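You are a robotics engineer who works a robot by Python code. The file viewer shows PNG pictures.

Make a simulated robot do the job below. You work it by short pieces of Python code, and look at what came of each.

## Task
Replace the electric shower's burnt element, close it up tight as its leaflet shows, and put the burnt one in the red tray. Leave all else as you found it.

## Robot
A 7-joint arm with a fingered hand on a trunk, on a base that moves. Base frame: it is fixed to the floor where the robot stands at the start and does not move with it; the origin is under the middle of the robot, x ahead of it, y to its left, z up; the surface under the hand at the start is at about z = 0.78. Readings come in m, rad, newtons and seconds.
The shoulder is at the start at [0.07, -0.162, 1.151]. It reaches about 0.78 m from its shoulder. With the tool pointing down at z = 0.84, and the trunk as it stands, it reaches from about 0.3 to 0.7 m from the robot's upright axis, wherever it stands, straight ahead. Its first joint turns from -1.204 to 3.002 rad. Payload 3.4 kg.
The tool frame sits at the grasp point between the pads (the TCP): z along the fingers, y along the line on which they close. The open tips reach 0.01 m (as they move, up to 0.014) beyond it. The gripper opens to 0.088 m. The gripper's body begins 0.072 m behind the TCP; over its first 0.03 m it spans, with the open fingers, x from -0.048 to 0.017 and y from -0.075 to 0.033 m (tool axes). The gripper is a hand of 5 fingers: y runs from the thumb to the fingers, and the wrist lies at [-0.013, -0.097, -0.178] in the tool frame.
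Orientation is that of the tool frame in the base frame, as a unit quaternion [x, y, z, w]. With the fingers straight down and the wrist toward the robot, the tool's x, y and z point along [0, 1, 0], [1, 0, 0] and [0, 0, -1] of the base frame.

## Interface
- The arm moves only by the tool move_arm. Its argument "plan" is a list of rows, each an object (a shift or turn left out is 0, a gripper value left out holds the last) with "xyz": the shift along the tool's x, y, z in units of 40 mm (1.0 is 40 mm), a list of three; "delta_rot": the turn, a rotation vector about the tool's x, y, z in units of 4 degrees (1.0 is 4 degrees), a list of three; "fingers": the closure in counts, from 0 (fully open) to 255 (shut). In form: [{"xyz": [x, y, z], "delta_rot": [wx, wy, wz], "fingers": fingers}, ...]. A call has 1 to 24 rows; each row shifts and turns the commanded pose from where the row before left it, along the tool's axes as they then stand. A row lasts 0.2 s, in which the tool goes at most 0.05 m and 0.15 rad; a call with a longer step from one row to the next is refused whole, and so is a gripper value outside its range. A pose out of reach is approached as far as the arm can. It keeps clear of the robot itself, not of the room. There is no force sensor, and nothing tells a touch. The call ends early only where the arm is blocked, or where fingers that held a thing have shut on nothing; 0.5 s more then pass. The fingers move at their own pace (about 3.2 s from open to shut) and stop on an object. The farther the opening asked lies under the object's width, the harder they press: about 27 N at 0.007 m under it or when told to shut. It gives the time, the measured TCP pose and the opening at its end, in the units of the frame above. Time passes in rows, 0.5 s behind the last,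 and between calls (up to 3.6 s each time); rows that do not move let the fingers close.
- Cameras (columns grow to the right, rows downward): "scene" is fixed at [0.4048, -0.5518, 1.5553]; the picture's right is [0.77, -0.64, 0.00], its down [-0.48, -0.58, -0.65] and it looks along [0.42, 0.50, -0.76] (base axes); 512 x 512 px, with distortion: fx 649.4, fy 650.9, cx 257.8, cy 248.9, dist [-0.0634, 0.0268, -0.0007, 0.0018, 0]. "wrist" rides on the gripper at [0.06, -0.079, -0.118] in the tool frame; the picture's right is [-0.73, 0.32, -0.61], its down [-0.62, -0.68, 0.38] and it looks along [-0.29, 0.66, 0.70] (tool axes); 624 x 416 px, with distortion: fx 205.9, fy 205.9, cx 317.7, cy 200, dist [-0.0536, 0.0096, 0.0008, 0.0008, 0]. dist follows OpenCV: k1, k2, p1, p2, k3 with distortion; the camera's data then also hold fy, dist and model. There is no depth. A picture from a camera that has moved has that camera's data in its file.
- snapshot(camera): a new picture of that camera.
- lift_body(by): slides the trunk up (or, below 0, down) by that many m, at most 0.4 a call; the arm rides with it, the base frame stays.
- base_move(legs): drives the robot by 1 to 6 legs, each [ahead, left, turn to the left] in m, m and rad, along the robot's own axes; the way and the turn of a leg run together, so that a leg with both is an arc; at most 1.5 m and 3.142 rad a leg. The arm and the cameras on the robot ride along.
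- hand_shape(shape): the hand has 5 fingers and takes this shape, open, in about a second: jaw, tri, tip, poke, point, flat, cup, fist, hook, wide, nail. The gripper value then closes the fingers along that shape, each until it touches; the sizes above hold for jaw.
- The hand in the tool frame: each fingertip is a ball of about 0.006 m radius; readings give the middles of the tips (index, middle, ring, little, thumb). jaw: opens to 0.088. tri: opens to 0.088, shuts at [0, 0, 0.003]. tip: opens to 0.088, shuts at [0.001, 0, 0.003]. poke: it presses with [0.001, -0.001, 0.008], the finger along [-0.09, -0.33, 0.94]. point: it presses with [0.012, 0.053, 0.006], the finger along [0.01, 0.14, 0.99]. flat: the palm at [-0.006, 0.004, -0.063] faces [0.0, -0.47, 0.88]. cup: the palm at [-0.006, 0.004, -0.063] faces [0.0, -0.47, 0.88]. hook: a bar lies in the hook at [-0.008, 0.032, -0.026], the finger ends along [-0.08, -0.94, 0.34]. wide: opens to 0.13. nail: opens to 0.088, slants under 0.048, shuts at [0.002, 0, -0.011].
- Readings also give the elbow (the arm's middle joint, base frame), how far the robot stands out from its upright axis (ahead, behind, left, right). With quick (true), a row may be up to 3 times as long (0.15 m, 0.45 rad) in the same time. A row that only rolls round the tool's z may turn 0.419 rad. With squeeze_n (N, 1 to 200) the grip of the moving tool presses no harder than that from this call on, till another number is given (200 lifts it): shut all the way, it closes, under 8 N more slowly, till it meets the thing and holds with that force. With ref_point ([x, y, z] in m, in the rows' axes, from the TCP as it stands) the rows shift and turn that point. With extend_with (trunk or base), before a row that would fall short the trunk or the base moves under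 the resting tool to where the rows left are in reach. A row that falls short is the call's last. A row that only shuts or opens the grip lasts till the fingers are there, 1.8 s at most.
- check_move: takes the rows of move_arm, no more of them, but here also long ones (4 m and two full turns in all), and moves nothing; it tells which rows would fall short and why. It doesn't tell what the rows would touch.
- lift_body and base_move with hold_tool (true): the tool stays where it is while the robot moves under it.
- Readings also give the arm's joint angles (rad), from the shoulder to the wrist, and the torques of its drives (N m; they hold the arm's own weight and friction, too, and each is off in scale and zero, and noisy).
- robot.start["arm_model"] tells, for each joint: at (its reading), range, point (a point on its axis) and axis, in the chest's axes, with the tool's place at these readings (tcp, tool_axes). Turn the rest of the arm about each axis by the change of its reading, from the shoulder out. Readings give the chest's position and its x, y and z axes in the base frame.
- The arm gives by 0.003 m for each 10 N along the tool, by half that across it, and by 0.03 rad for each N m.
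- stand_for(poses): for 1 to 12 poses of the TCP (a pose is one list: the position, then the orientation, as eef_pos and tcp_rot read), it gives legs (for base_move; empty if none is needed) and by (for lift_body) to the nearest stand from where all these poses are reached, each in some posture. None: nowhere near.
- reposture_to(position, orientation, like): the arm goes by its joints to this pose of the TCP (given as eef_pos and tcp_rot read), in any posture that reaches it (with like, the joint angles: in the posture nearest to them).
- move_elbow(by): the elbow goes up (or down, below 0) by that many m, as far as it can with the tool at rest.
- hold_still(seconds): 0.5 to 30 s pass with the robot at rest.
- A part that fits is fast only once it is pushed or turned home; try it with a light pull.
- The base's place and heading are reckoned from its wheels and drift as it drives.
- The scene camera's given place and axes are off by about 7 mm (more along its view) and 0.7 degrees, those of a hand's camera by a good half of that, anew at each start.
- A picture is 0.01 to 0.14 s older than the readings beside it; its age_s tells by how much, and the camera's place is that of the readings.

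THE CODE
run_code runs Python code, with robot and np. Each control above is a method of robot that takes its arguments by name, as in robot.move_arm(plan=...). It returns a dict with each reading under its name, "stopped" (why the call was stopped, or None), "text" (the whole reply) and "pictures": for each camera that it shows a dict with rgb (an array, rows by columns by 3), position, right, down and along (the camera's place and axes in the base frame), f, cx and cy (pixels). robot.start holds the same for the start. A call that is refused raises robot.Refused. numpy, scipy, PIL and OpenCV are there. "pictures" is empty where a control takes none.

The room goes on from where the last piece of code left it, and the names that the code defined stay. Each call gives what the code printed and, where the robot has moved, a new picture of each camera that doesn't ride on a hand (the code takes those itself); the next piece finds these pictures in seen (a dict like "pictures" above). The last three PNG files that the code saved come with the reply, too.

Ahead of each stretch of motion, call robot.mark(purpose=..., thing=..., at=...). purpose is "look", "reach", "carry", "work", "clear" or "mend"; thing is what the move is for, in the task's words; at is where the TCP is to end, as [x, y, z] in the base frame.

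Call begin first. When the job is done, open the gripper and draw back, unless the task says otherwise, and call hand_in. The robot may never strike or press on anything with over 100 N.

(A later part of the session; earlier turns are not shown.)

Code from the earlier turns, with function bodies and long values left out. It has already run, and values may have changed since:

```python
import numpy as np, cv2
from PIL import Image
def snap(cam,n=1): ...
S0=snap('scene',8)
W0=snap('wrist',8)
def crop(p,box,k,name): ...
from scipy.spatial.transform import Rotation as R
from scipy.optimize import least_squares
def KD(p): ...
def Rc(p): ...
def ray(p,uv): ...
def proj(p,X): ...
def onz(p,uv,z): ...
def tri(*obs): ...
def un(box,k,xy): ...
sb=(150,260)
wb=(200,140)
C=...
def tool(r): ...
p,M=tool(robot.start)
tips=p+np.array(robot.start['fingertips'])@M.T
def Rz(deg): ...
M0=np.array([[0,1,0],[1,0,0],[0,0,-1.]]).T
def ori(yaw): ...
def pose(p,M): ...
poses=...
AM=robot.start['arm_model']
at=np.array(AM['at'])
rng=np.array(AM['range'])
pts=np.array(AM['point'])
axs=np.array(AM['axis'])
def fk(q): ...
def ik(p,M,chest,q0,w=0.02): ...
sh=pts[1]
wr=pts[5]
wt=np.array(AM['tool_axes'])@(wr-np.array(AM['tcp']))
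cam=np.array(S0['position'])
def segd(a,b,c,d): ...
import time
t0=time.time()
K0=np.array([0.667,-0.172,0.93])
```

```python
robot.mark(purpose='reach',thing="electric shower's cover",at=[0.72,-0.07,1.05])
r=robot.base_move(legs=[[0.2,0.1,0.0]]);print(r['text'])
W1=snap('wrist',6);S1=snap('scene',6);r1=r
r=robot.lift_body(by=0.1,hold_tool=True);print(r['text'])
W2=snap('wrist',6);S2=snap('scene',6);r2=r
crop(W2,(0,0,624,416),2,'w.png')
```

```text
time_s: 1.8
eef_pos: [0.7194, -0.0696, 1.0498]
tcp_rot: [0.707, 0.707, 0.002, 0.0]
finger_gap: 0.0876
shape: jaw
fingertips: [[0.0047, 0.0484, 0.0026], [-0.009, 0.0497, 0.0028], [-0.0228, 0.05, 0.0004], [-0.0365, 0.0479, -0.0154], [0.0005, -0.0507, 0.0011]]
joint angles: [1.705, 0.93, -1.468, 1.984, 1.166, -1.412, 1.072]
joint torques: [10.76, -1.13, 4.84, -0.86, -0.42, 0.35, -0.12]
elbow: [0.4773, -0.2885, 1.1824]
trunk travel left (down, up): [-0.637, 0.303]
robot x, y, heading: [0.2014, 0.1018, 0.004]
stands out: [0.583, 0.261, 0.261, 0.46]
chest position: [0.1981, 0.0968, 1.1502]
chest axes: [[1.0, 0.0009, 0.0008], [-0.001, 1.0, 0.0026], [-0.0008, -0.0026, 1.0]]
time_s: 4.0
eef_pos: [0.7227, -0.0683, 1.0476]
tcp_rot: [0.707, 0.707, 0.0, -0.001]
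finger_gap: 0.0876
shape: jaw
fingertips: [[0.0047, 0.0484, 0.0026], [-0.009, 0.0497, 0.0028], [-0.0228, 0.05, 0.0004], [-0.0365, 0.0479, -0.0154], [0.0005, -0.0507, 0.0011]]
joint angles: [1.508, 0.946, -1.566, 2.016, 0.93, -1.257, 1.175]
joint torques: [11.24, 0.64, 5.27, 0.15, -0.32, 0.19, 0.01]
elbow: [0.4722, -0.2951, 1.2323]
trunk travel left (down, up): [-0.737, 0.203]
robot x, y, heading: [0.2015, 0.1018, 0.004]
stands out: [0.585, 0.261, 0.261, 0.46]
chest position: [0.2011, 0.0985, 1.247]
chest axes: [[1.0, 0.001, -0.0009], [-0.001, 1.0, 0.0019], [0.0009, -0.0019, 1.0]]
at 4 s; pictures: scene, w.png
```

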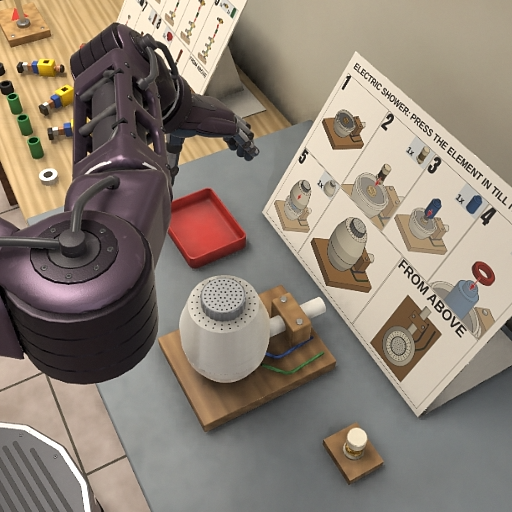

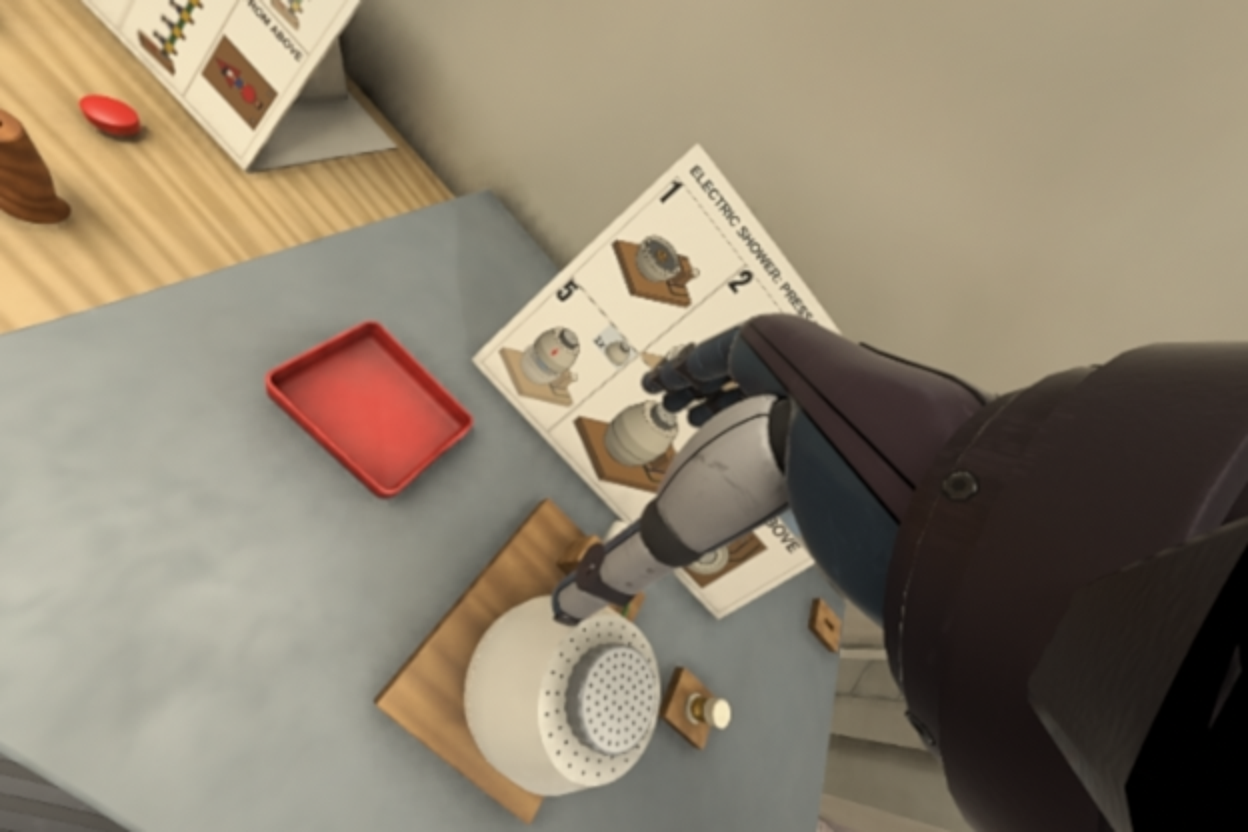

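```python
crop(W2,(180,240,440,416),6,'a.png')
crop(W2,(260,290,430,400),9,'b.png')
crop(W2,(120,60,380,260),6,'c.png')
print(onz(W2,(412,312),0.8))
```

```text
[ 0.8939 -0.5806  0.8   ]
at 4 s; pictures: a.png, b.png, c.png
```

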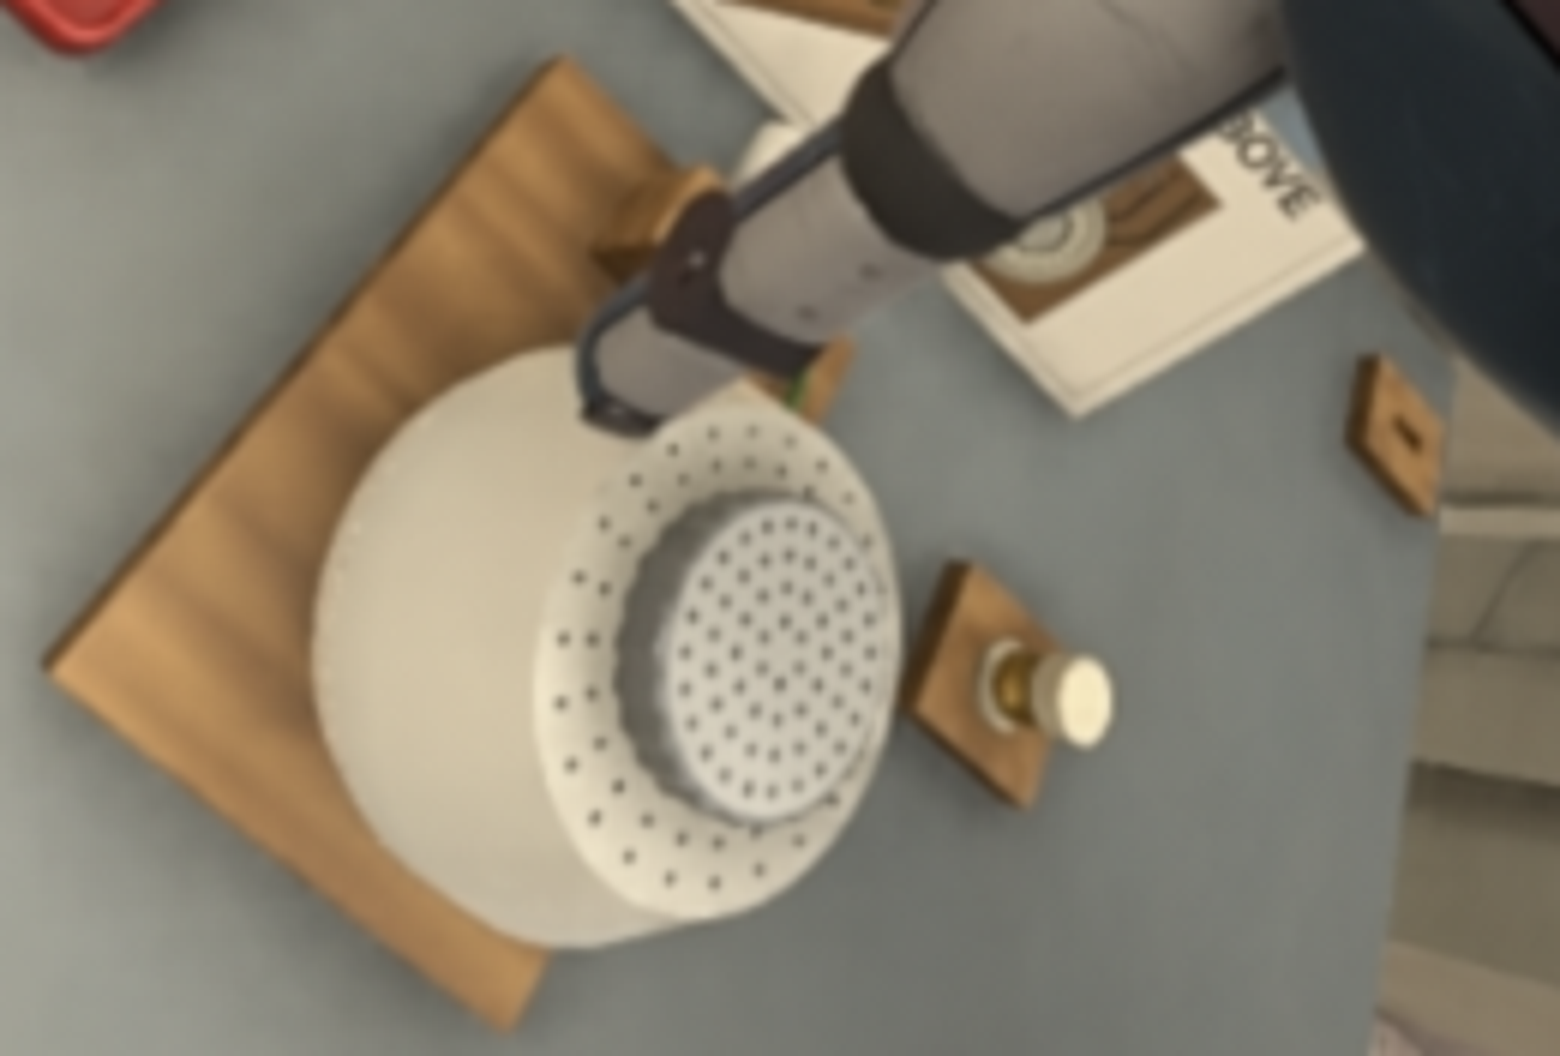

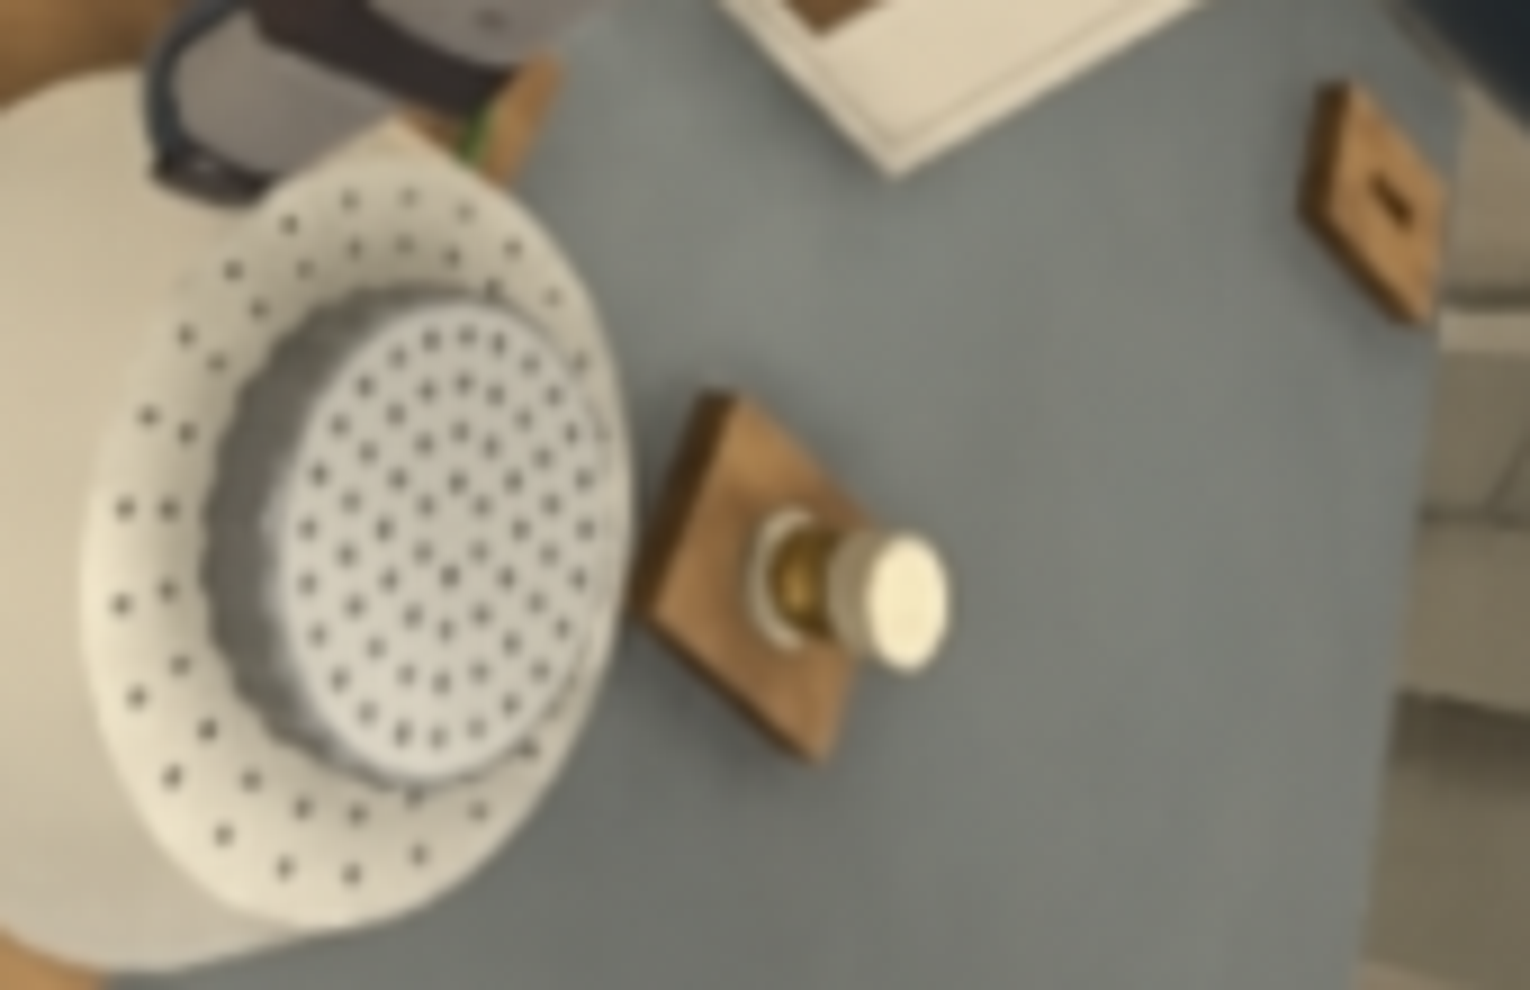

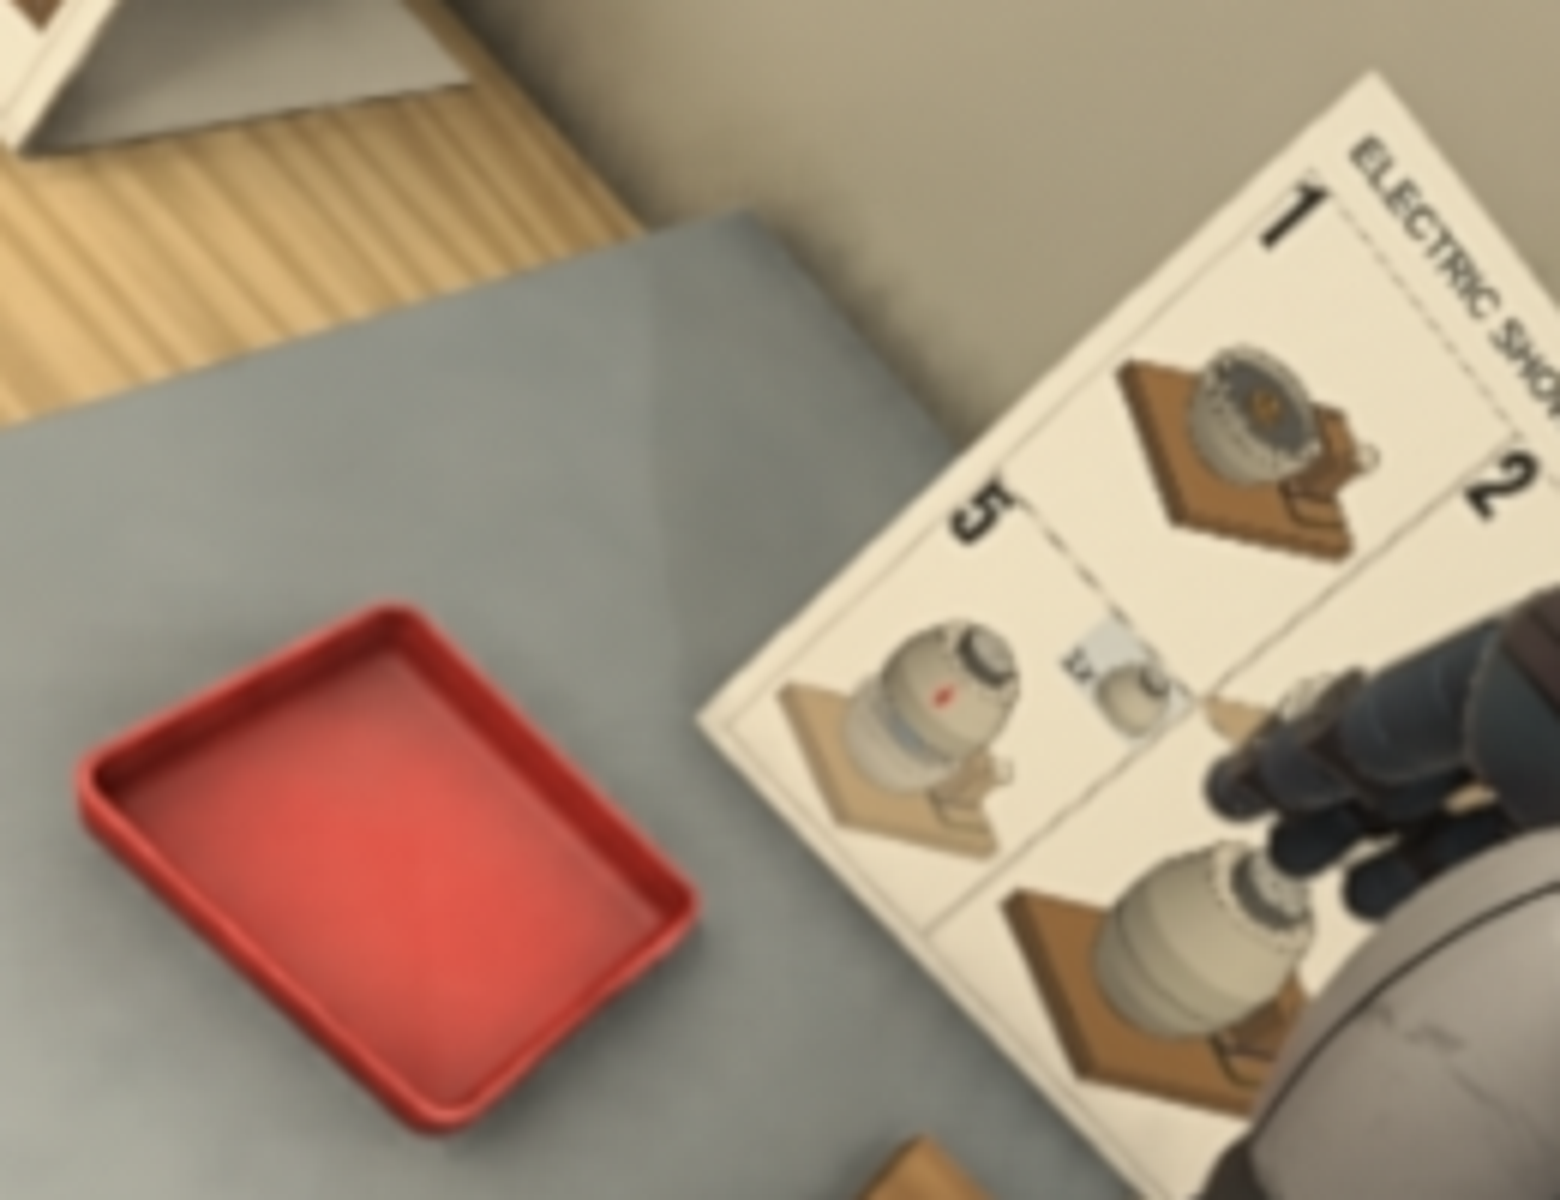

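```python
views={'S':(S0,None),'W0':(W0,robot.start),'W2':(W2,r2)}
obs=[]
for k,(a,b) in C.items():
    sg=1.0 if k.startswith('tray') else 0.5
    obs+= [('S',k,a,sg),('W0',k,b,sg)]
A=lambda xy:un((180,240),6,xy);B=lambda xy:un((260,290),9,xy);Cc=lambda xy:un((120,60),6,xy)
obs+=[('W2','bNL',A((50,668)),.5),('W2','bNR',A((513,1035)),.5),('W2','bFL',A((566,55)),.5),('W2','knob',B((452,527)),.3),
('W2','leafBL',Cc((696,718)),.5),('W2','leafTL',Cc((1375,68)),.5),('W2','leaf2',Cc((18,153)),.5),
('W2','leafBR',B((893,180)),.5),('S','leafBR',un((255,40),4,(651,1508)),.5),
('W2','el',B((907,602)),.3),('S','el',un(sb,6,(1243,1061)),.3),
('W2','hNL',B((652,612)),.5),('S','hNL',un(sb,6,(1040,1080)),.5),
('W2','hFL',B((738,393)),.5),('S','hFL',un(sb,6,(1238,972)),.5),
('W2','hNR',B((826,762)),.5),('S','hNR',un(sb,6,(1203,1325)),.5)]
def corr(name,x,view=None):
    p,r=view if view is not None else views[name]; q=dict(p);M=Rc(p);o=np.array(p['position'],float)
    if name=='S':
        M=R.from_rotvec(x[3:6]).as_matrix()@M;o=o+x[0:3]
    else:
        T=M@CT.T
        o=o+T@x[6:9];M=T@R.from_rotvec(x[9:12]).as_matrix()@CT
        if name=='W0':
            Z=R.from_rotvec([0,0,x[14]]).as_matrix();o=Z@o+np.r_[x[12:14],0];M=Z@M
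    q['position']=o;q['right'],q['down'],q['along']=M.T;return q
CT=np.mean([tool(r)[1].T@Rc(p) for p,r in [(W0,robot.start),(W1,r1),(W2,r2)]],0);u,_,v=np.linalg.svd(CT);CT=u@v
CO=np.mean([tool(r)[1].T@(p['position']-tool(r)[0]) for p,r in [(W0,robot.start),(W1,r1),(W2,r2)]],0);print(CO)
fixed=[]  # (view, known 3D point, uv, sigma)
level=[['bNL','bNR','bFL'],['leafBL','leafBR'],['hNL','hFL','hNR']]
def BA(show=True):
    global XC,PT
    names=sorted({o[1] for o in obs})
    X0=[tri(*[(views[v][0],uv) for v,k,uv,s in obs if k==n])[0] for n in names]
    sig=np.r_[[.007]*3,[.01]*3,[.003]*3,[.006]*3,.003,.003,.006]
    vn=[v for v in views if v!='S']
    def f(z):
        x=z[:15];P=dict(zip(names,z[15:15+3*len(names)].reshape(-1,3)));nz=z[15+3*len(names):].reshape(-1,6)
        cs={v:corr(v,x) for v in views}
        for v,n in zip(vn,nz):
            c=cs[v];M=R.from_rotvec(n[3:]).as_matrix()@Rc(c);c['position']=c['position']+n[:3];c['right'],c['down'],c['along']=M.T
        res=[x/sig,(nz/np.r_[[.0005]*3,[.0015]*3]).ravel()]
        for g in level:
            zz=np.array([P[k][2] for k in g]);res.append((zz-zz.mean())/.0005)
        res+=[(proj(cs[v],X)[0]-uv)/s for v,X,uv,s in fixed]
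        res+=[(proj(cs[v],P[k])[0]-uv)/s for v,k,uv,s in obs]
        return np.concatenate(res)
    s=least_squares(f,np.r_[np.zeros(15),np.ravel(X0),np.zeros(6*len(vn))],x_scale=0.001,loss='soft_l1',f_scale=2.0)
    XC=s.x[:15];PT=dict(zip(names,s.x[15:15+3*len(names)].reshape(-1,3)))
    sd=np.sqrt(np.diag(np.linalg.inv(s.jac.T@s.jac)))
    if show:
        print('cost',s.cost,'\nx',XC,'\nsd',sd[:15])
        for i,n in enumerate(names):print(n,PT[n],sd[15+3*i:18+3*i])
        e=s.fun[-2*len(obs):].reshape(-1,2)
        print([(o[0],o[1],np.round(q,1).tolist()) for o,q in zip(obs,e) if np.abs(q).max()>2])
        if fixed: print('fixed',np.round(s.fun[-2*len(obs)-2*len(fixed):-2*len(obs)],1))
BA()
cur=[*tool(r2)];last=r2
def rows_for(seq,start=None):
    p,M=start if start is not None else cur;rows=[]
    for e in seq:
        p2,M2=np.array(e[0],float),e[1]
        d={'xyz':(M.T@(p2-p)/0.04).tolist(),'delta_rot':(np.degrees(R.from_matrix(M.T@M2).as_rotvec())/4).tolist()}
        if len(e)>2 and e[2] is not None:d['fingers']=int(e[2])
        rows.append(d);p,M=p2,M2
    return rows
K=PT['knob']-[0,0,0.008]
print(robot.check_move(plan=rows_for([(K+[0,0,.05],ori(-20))]+[(K,ori(y)) for y in (-30,-40,-50,-60,-70,-80,-90)]))['text'])
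print(robot.check_move(plan=rows_for([(K+[0,0,.05],ori(-20))]+[(K,ori(y)) for y in (-40,0,40,80,100,110,120,130,140,150,160)]))['text'])
```

```text
[ 0.0588 -0.0788 -0.1188]
cost 4.880513857694461 
x [ 0.0036 -0.0031  0.0001 -0.0016 -0.0033  0.0017  0.0006 -0.0006  0.
  0.0036 -0.001   0.0036  0.0011 -0.0006  0.0015] 
sd [0.0044 0.0053 0.0048 0.004  0.0045 0.005  0.0029 0.0029 0.0029 0.0039
 0.0038 0.005  0.002  0.002  0.0025]
bFL [ 0.8133 -0.1239  0.7933] [0.0041 0.0034 0.0049]
bNL [ 0.6192 -0.0863  0.7931] [0.0033 0.0033 0.0049]
bNR [ 0.5909 -0.2334  0.7933] [0.0034 0.0035 0.0049]
el [ 0.7151 -0.3736  0.8269] [0.0038 0.0041 0.0048]
hFL [ 0.7455 -0.3487  0.787 ] [0.0039 0.0041 0.0051]
hNL [ 0.6965 -0.3394  0.7869] [0.0038 0.004  0.0051]
hNR [ 0.6857 -0.3988  0.7871] [0.0038 0.0043 0.0051]
knob [ 0.6733 -0.1733  0.9376] [0.0032 0.0031 0.0039]
leaf2 [0.9505 0.3296 0.7144] [0.0066 0.0075 0.0078]
leafBL [0.896  0.019  0.7793] [0.0046 0.0039 0.0053]
leafBR [ 0.8153 -0.393   0.7792] [0.0043 0.0044 0.0053]
leafTL [ 1.0435 -0.011   1.0395] [0.0054 0.0038 0.0038]
trayA [0.7581 0.1167 0.8029] [0.0052 0.0057 0.0073]
trayB [0.8515 0.1034 0.8   ] [0.0059 0.0056 0.0072]
trayC [ 0.8297 -0.0215  0.8006] [0.0052 0.0045 0.0067]
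trayD [ 0.739  -0.0035  0.7968] [0.0046 0.0044 0.0067]
[]
every row is in reach
fingertips at the last pose, as now bent (base frame): [[0.677, -0.221, 0.929], [0.663, -0.222, 0.928], [0.649, -0.222, 0.931], [0.636, -0.22, 0.947], [0.672, -0.122, 0.93]]
would fall short: row 11, 12 (row 11: joint 3, 6 at its end (1 is at the shoulder); short by 0.003 m and 0.105 rad; no clear posture reaches the last pose from here; it does with the base 0.1 m ahead and 0.0 to the left; it does with the tool turned by [-0.087, -0.244, 0.0] rad about the base axes; with extend_with the robot looks for a place from which the rows are in reach)
fingertips at the last pose, as now bent (base frame): [[0.624, -0.16, 0.929], [0.628, -0.147, 0.928], [0.632, -0.134, 0.931], [0.639, -0.122, 0.947], [0.719, -0.19, 0.93]]
at 4 s; pictures: scene
```

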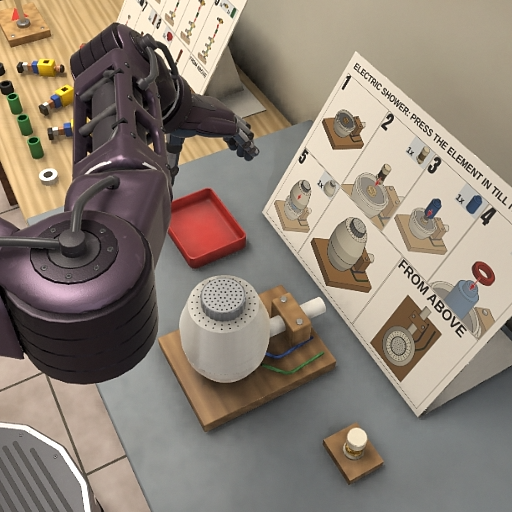

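```python
from scipy.spatial.transform import Slerp
from scipy.ndimage import gaussian_filter1d
def yaw_of(M): return float(np.degrees(np.arctan2(M[1,1],M[0,1])))
def cnt(gap): return int(round(np.clip(255*(1-gap/0.088),0,255)))
def show(r):
    p,M=tool(r)
    print('t',r['time_s'],'stop',r['stopped'],'pos',p,'err mm',np.round((p-cur[0])*1e3,1),'rot err deg',np.round(np.degrees(R.from_matrix(M@cur[1].T).as_rotvec()),2),'yaw %.1f'%yaw_of(M),'gap',r['finger_gap'])
    print('   q',r['joint angles'],'tq',r['joint torques'])
LOG=[]
def run(seq,quiet=False,**kw):
    global cur,last
    for i in range(0,len(seq),24):
        part=seq[i:i+24]
        r=robot.move_arm(plan=rows_for(part),**kw);last=r
        cur=[np.array(part[-1][0],float),part[-1][1]];LOG.append((cur[0].copy(),cur[1].copy(),{k:v for k,v in r.items() if k!='pictures'}))
        if not quiet: show(r)
        if r['stopped']:
            print(r['text']);cur=[*tool(r)];break
    return r
def path(wps,v=0.035,w=0.13,fingers=None,round_=0.012):
    # flowing path through waypoints [(p,M)], corners rounded, eased at both ends
    P=[cur[0]]+[np.array(a[0],float) for a in wps];Ms=[cur[1]]+[a[1] for a in wps]
    T=[0]
    for i in range(len(wps)):
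        T.append(T[-1]+max(np.linalg.norm(P[i+1]-P[i])/v,R.from_matrix(Ms[i].T@Ms[i+1]).magnitude()/w,1e-3))
    T=np.array(T);P=np.array(P);sl=Slerp(T,R.from_matrix(Ms));L=T[-1]
    tt=np.linspace(0,L,801);D=np.stack([np.interp(tt,T,P[:,k]) for k in range(3)],1)
    if len(wps)>1 and round_>0:
        E=np.r_[2*D[0]-D[:0:-1],D,2*D[-1]-D[-2::-1]];D=gaussian_filter1d(E,round_/v/L*800,axis=0)[800:1601]
    n=int(np.ceil(L+1.1)) if L>1 else 1
    st=np.ones(n)
    if n>2: st[0]=.5;st[-1]=.4
    u=np.cumsum(st)/st.sum()*L;u=np.minimum(u,L)
    return [(np.array([np.interp(a,tt,D[:,k]) for k in range(3)]),sl(a).as_matrix(),fingers) for a in u]
def go(*wps,v=0.035,w=0.13,fingers=None,round_=0.012,**kw): return run(path(wps,v,w,fingers,round_),**kw)
AX=PT['knob'][:2].copy()
def over(xy,z,yaw,off=(-0.002,0)):
    M=ori(yaw);return (np.r_[xy[0],xy[1],z]-M@np.r_[off[0],off[1],0],M)
robot.mark(purpose='reach',thing="electric shower's cover",at=[float(AX[0]),float(AX[1]),0.933])
r=robot.hand_shape(shape='tri');print(r['fingertips']);show(r)
r=go(over(AX,0.975,-50))
W3=snap('wrist',6);S3=snap('scene',6);r3=r
crop(W3,(0,0,624,416),2,'w.png');crop(S3,(100,150,340,390),6,'s.png')
```

```text
[[0.0075, 0.0491, 0.0017], [-0.0072, 0.0499, 0.0026], [-0.0212, -0.0047, -0.0411], [-0.0311, -0.007, -0.046], [0.0005, -0.0507, 0.0011]]
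t 4.9 stop None pos [ 0.7225 -0.0683  1.048 ] err mm [-0.2  0.   0.4] rot err deg [0. 0. 0.] yaw 0.0 gap 0.0866
   q [1.508, 0.946, -1.566, 2.016, 0.93, -1.258, 1.175] tq [11.28, 0.44, 5.46, 0.04, -0.33, 0.23, -0.11]
t 7.0 stop None pos [ 0.6755 -0.1717  0.9747] err mm [ 0.6  0.3 -0.3] rot err deg [ 0.05 -0.47 -0.01] yaw -50.0 gap 0.0866
   q [1.768, 0.935, -2.206, 2.044, 0.85, -1.414, 2.168] tq [10.46, -0.87, 4.2, 0.06, -0.37, -0.32, -0.09]
at 7 s; pictures: scene, w.png, s.png
```

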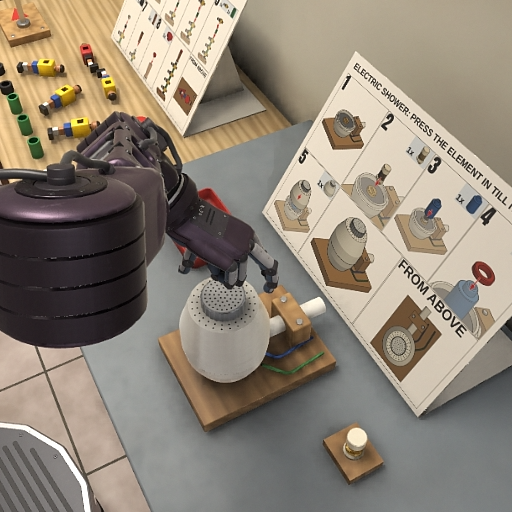

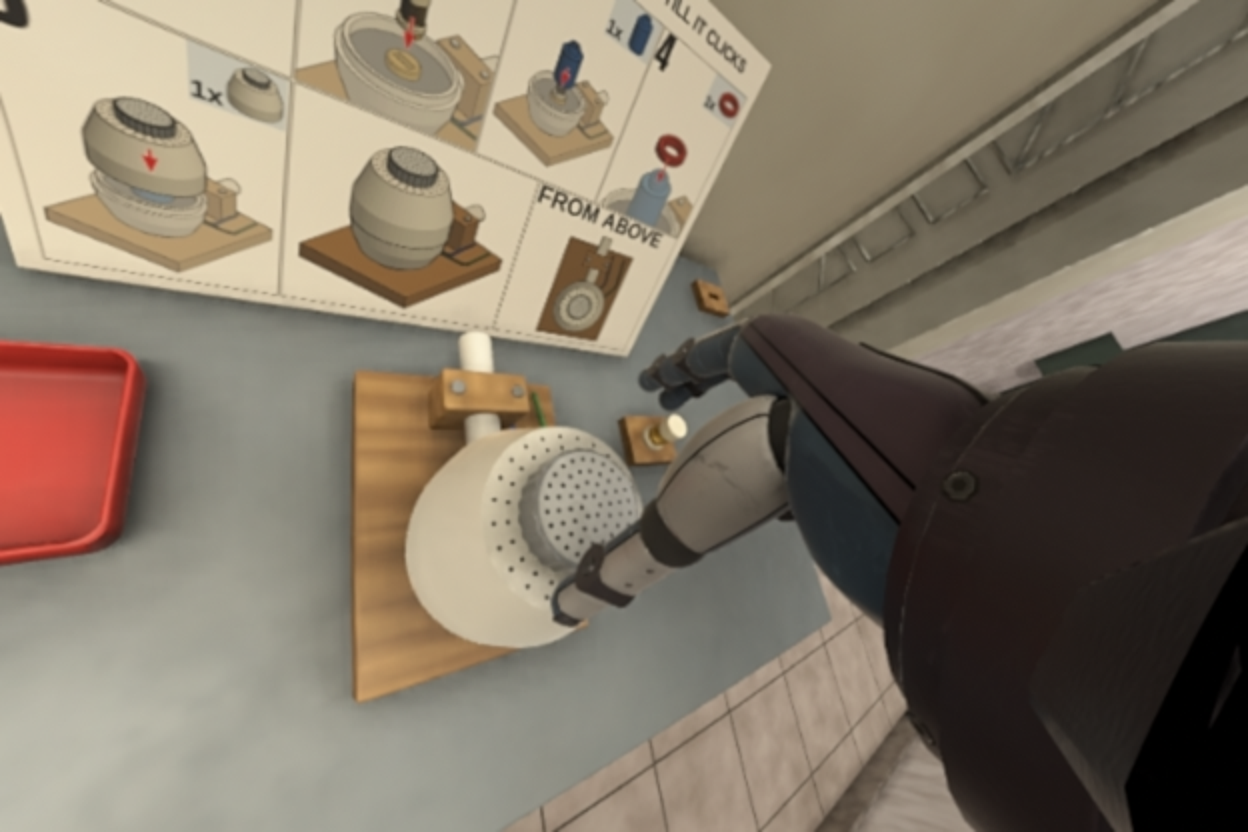

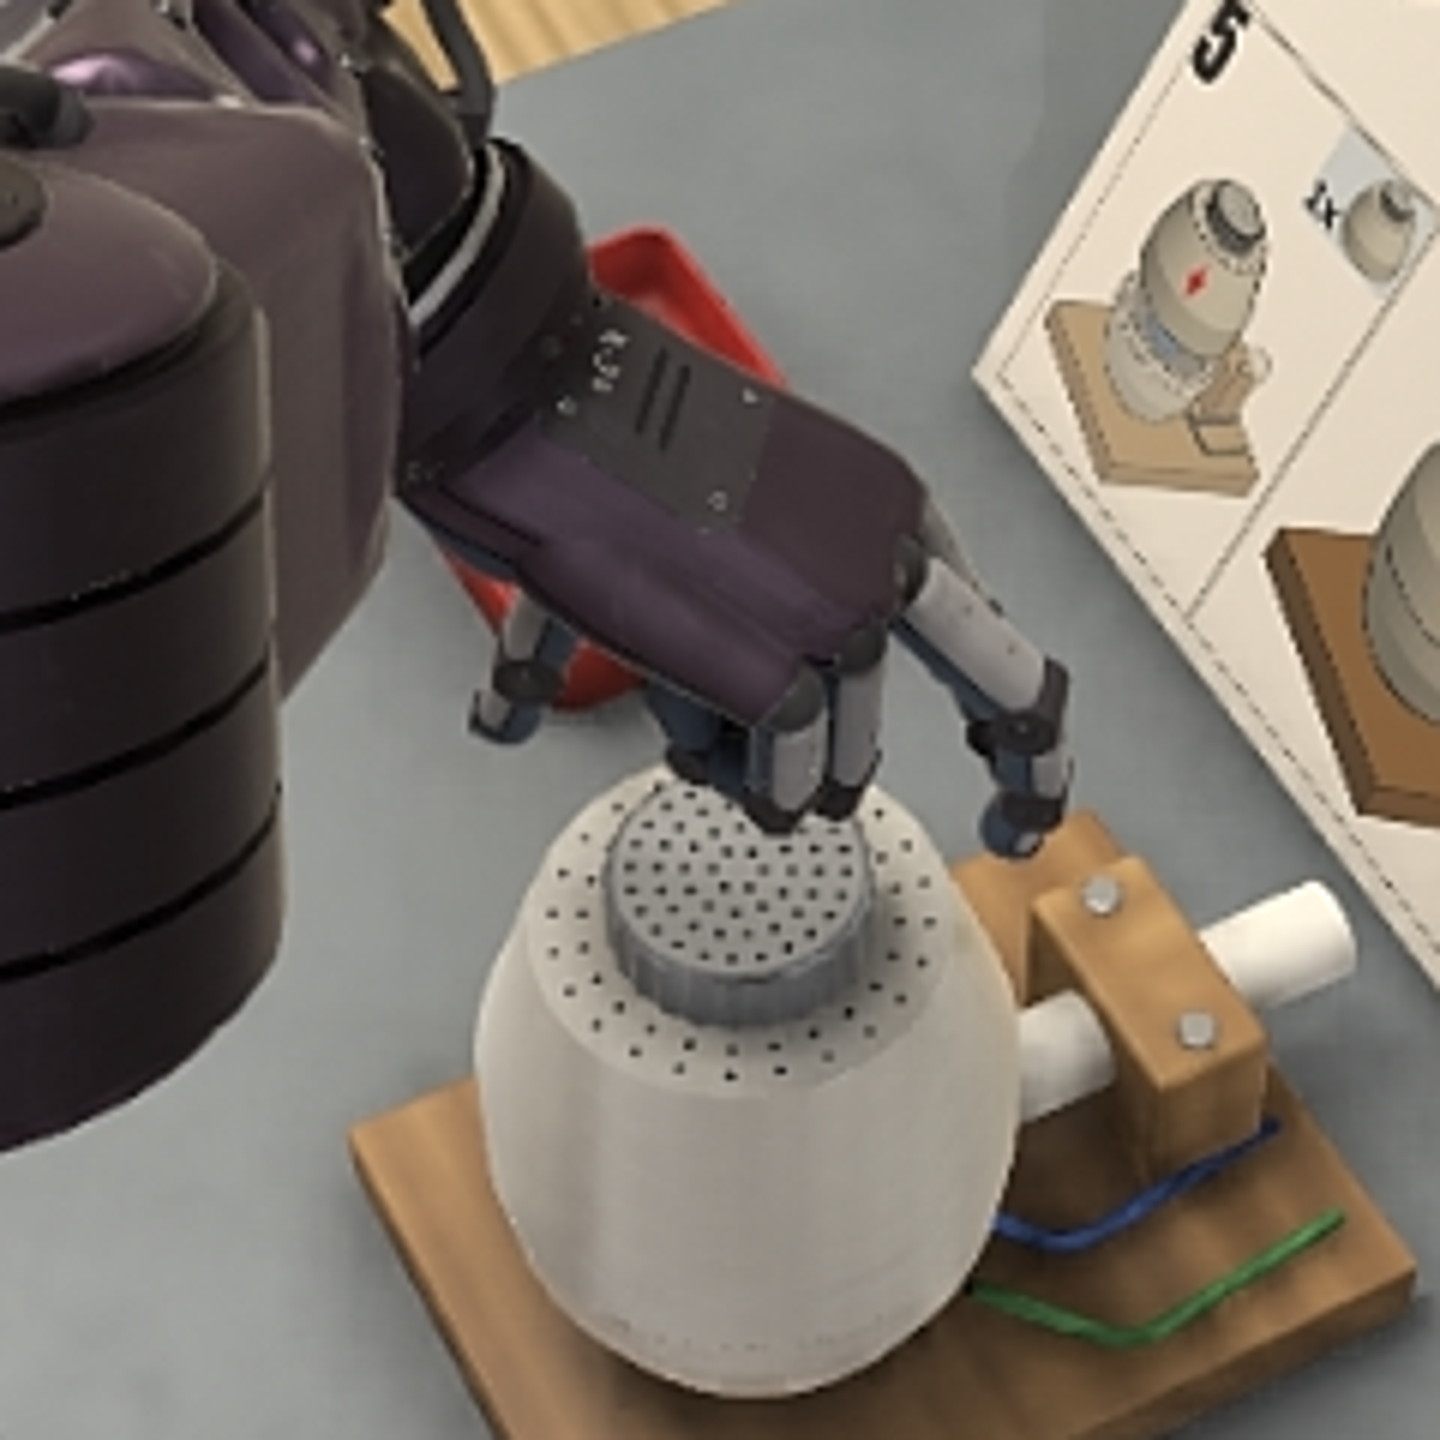

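```python
def over(xy,z,yaw,off=(0,0)):
    M=ori(yaw);return (np.r_[xy[0],xy[1],z]-M@np.r_[off[0],off[1],0],M)
def gray(p): return cv2.cvtColor(p['rgb'],cv2.COLOR_RGB2GRAY).astype(np.float32)
def ortho(c,X,e1,e2,half,res,img=None):
    n=int(round(half/res));g=np.arange(-n,n+1)*res;a,b=np.meshgrid(g,g)
    uv=proj(c,(X+a[...,None]*e1+b[...,None]*e2).reshape(-1,3)).reshape(2*n+1,2*n+1,2).astype(np.float32)
    return cv2.remap(gray(c) if img is None else img,uv[...,0],uv[...,1],cv2.INTER_CUBIC),uv
def match(cA,cB,X,e1,e2,half,res,srch,blur=1.0):
    if ((X-cB['position'])@cB['along'])/np.linalg.norm(X-cB['position'])<0.45: return None
    a,_=ortho(cA,X,e1,e2,half,res);b,uv=ortho(cB,X,e1,e2,half+srch,res)
    H,Wd=cB['rgb'].shape[:2]
    if uv.min()<1 or uv[...,0].max()>Wd-2 or uv[...,1].max()>H-2: return None
    a=cv2.GaussianBlur(a,(0,0),blur);b=cv2.GaussianBlur(b,(0,0),blur)
    m=cv2.matchTemplate(b,a,cv2.TM_CCOEFF_NORMED);j,i=np.unravel_index(m.argmax(),m.shape)
    if min(i,j)==0 or max(i,j)==len(m)-1:return None
    sp=lambda l,c,r:(l-r)/(2*(l-2*c+r))
    d=(np.array([i+sp(*m[j,i-1:i+2]),j+sp(*m[j-1:j+2,i])])-(len(m)-1)/2)*res
    return proj(cB,X+d[0]*e1+d[1]*e2)[0],m.max(),d
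mask=np.zeros((512,512),np.uint8);cv2.fillPoly(mask,[np.array([[357,66],[274,211],[418,400],[500,322],[500,190]])],255)
LF=cv2.goodFeaturesToTrack(cv2.GaussianBlur(gray(S0),(0,0),1.5),26,0.02,22,mask=mask,blockSize=9)[:,0]
def addview(name,p,r):
    global obs
    views[name]=(p,r);obs=[o for o in obs if not(o[0]==name and o[1][0]=='L')]
    cS=corr('S',XC);cW=corr(name,XC)
    e1=PT['leafBR']-PT['leafBL'];e1/=np.linalg.norm(e1);n=np.cross(e1,PT['leafTL']-PT['leafBL']);n/=np.linalg.norm(n);e2=np.cross(n,e1);k=0
    for i,uv in enumerate(LF):
        o,d=ray(cS,uv);X=o+d*((PT['leafBL']-o)@n)/(d@n)
        m=match(cS,cW,X,e1,e2,0.016,0.0007,0.007,2)
        if m and m[1]>0.88:
            if not any(o[0]=='S' and o[1]=='L%d'%i for o in obs):obs.append(('S','L%d'%i,uv.astype(float),.2))
            obs.append((name,'L%d'%i,m[0],.2));k+=1
    print(name,k,'leaflet matches')
addview('W0',W0,robot.start);addview('W2',W2,r2);addview('W3',W3,r3)
def draw(c,box,k,name,pts=(),circles=(),balls=()):
    im=np.array(Image.fromarray(c['rgb']).crop(box).resize(((box[2]-box[0])*k,(box[3]-box[1])*k),Image.BICUBIC))
    f=lambda uv:((np.array(uv)-box[:2]+.5)*k-.5)
    for X in pts: cv2.drawMarker(im,tuple(np.round(f(proj(c,X)[0])).astype(int).tolist()),(255,0,0),cv2.MARKER_CROSS,14,1)
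    th=np.linspace(0,2*np.pi,60)
    for X,rad in circles:
        for q in f(proj(c,np.array(X)+rad*np.c_[np.cos(th),np.sin(th),0*th])): cv2.circle(im,tuple(np.round(q).astype(int).tolist()),1,(0,255,0),-1)
    for X,rad in balls:
        d=X-c['position'];d/=np.linalg.norm(d);a=np.cross(d,[0,0,1]);a/=np.linalg.norm(a);b=np.cross(d,a)
        for q in f(proj(c,X+rad*(np.outer(np.cos(th[::2]),a)+np.outer(np.sin(th[::2]),b)))): cv2.circle(im,tuple(np.round(q).astype(int).tolist()),1,(255,255,0),-1)
    Image.fromarray(im).save(name)
def tipsof(r): p,M=tool(r);return p+np.array(r['fingertips'])@M.T
man=[PT[k] for k in PT if k[0]!='L']
draw(corr('W3',XC),(165,155,375,360),7,'a.png',pts=man,balls=[(t,.006) for t in tipsof(r3)[[0,1,4]]])
draw(corr('S',XC,(S3,None)),(165,240,295,340),11,'b.png',pts=man,balls=[(t,.006) for t in tipsof(r3)[[0,1,4]]])
```

```text
W0 20 leaflet matches
W2 10 leaflet matches
W3 12 leaflet matches
at 7 s; pictures: a.png, b.png
```

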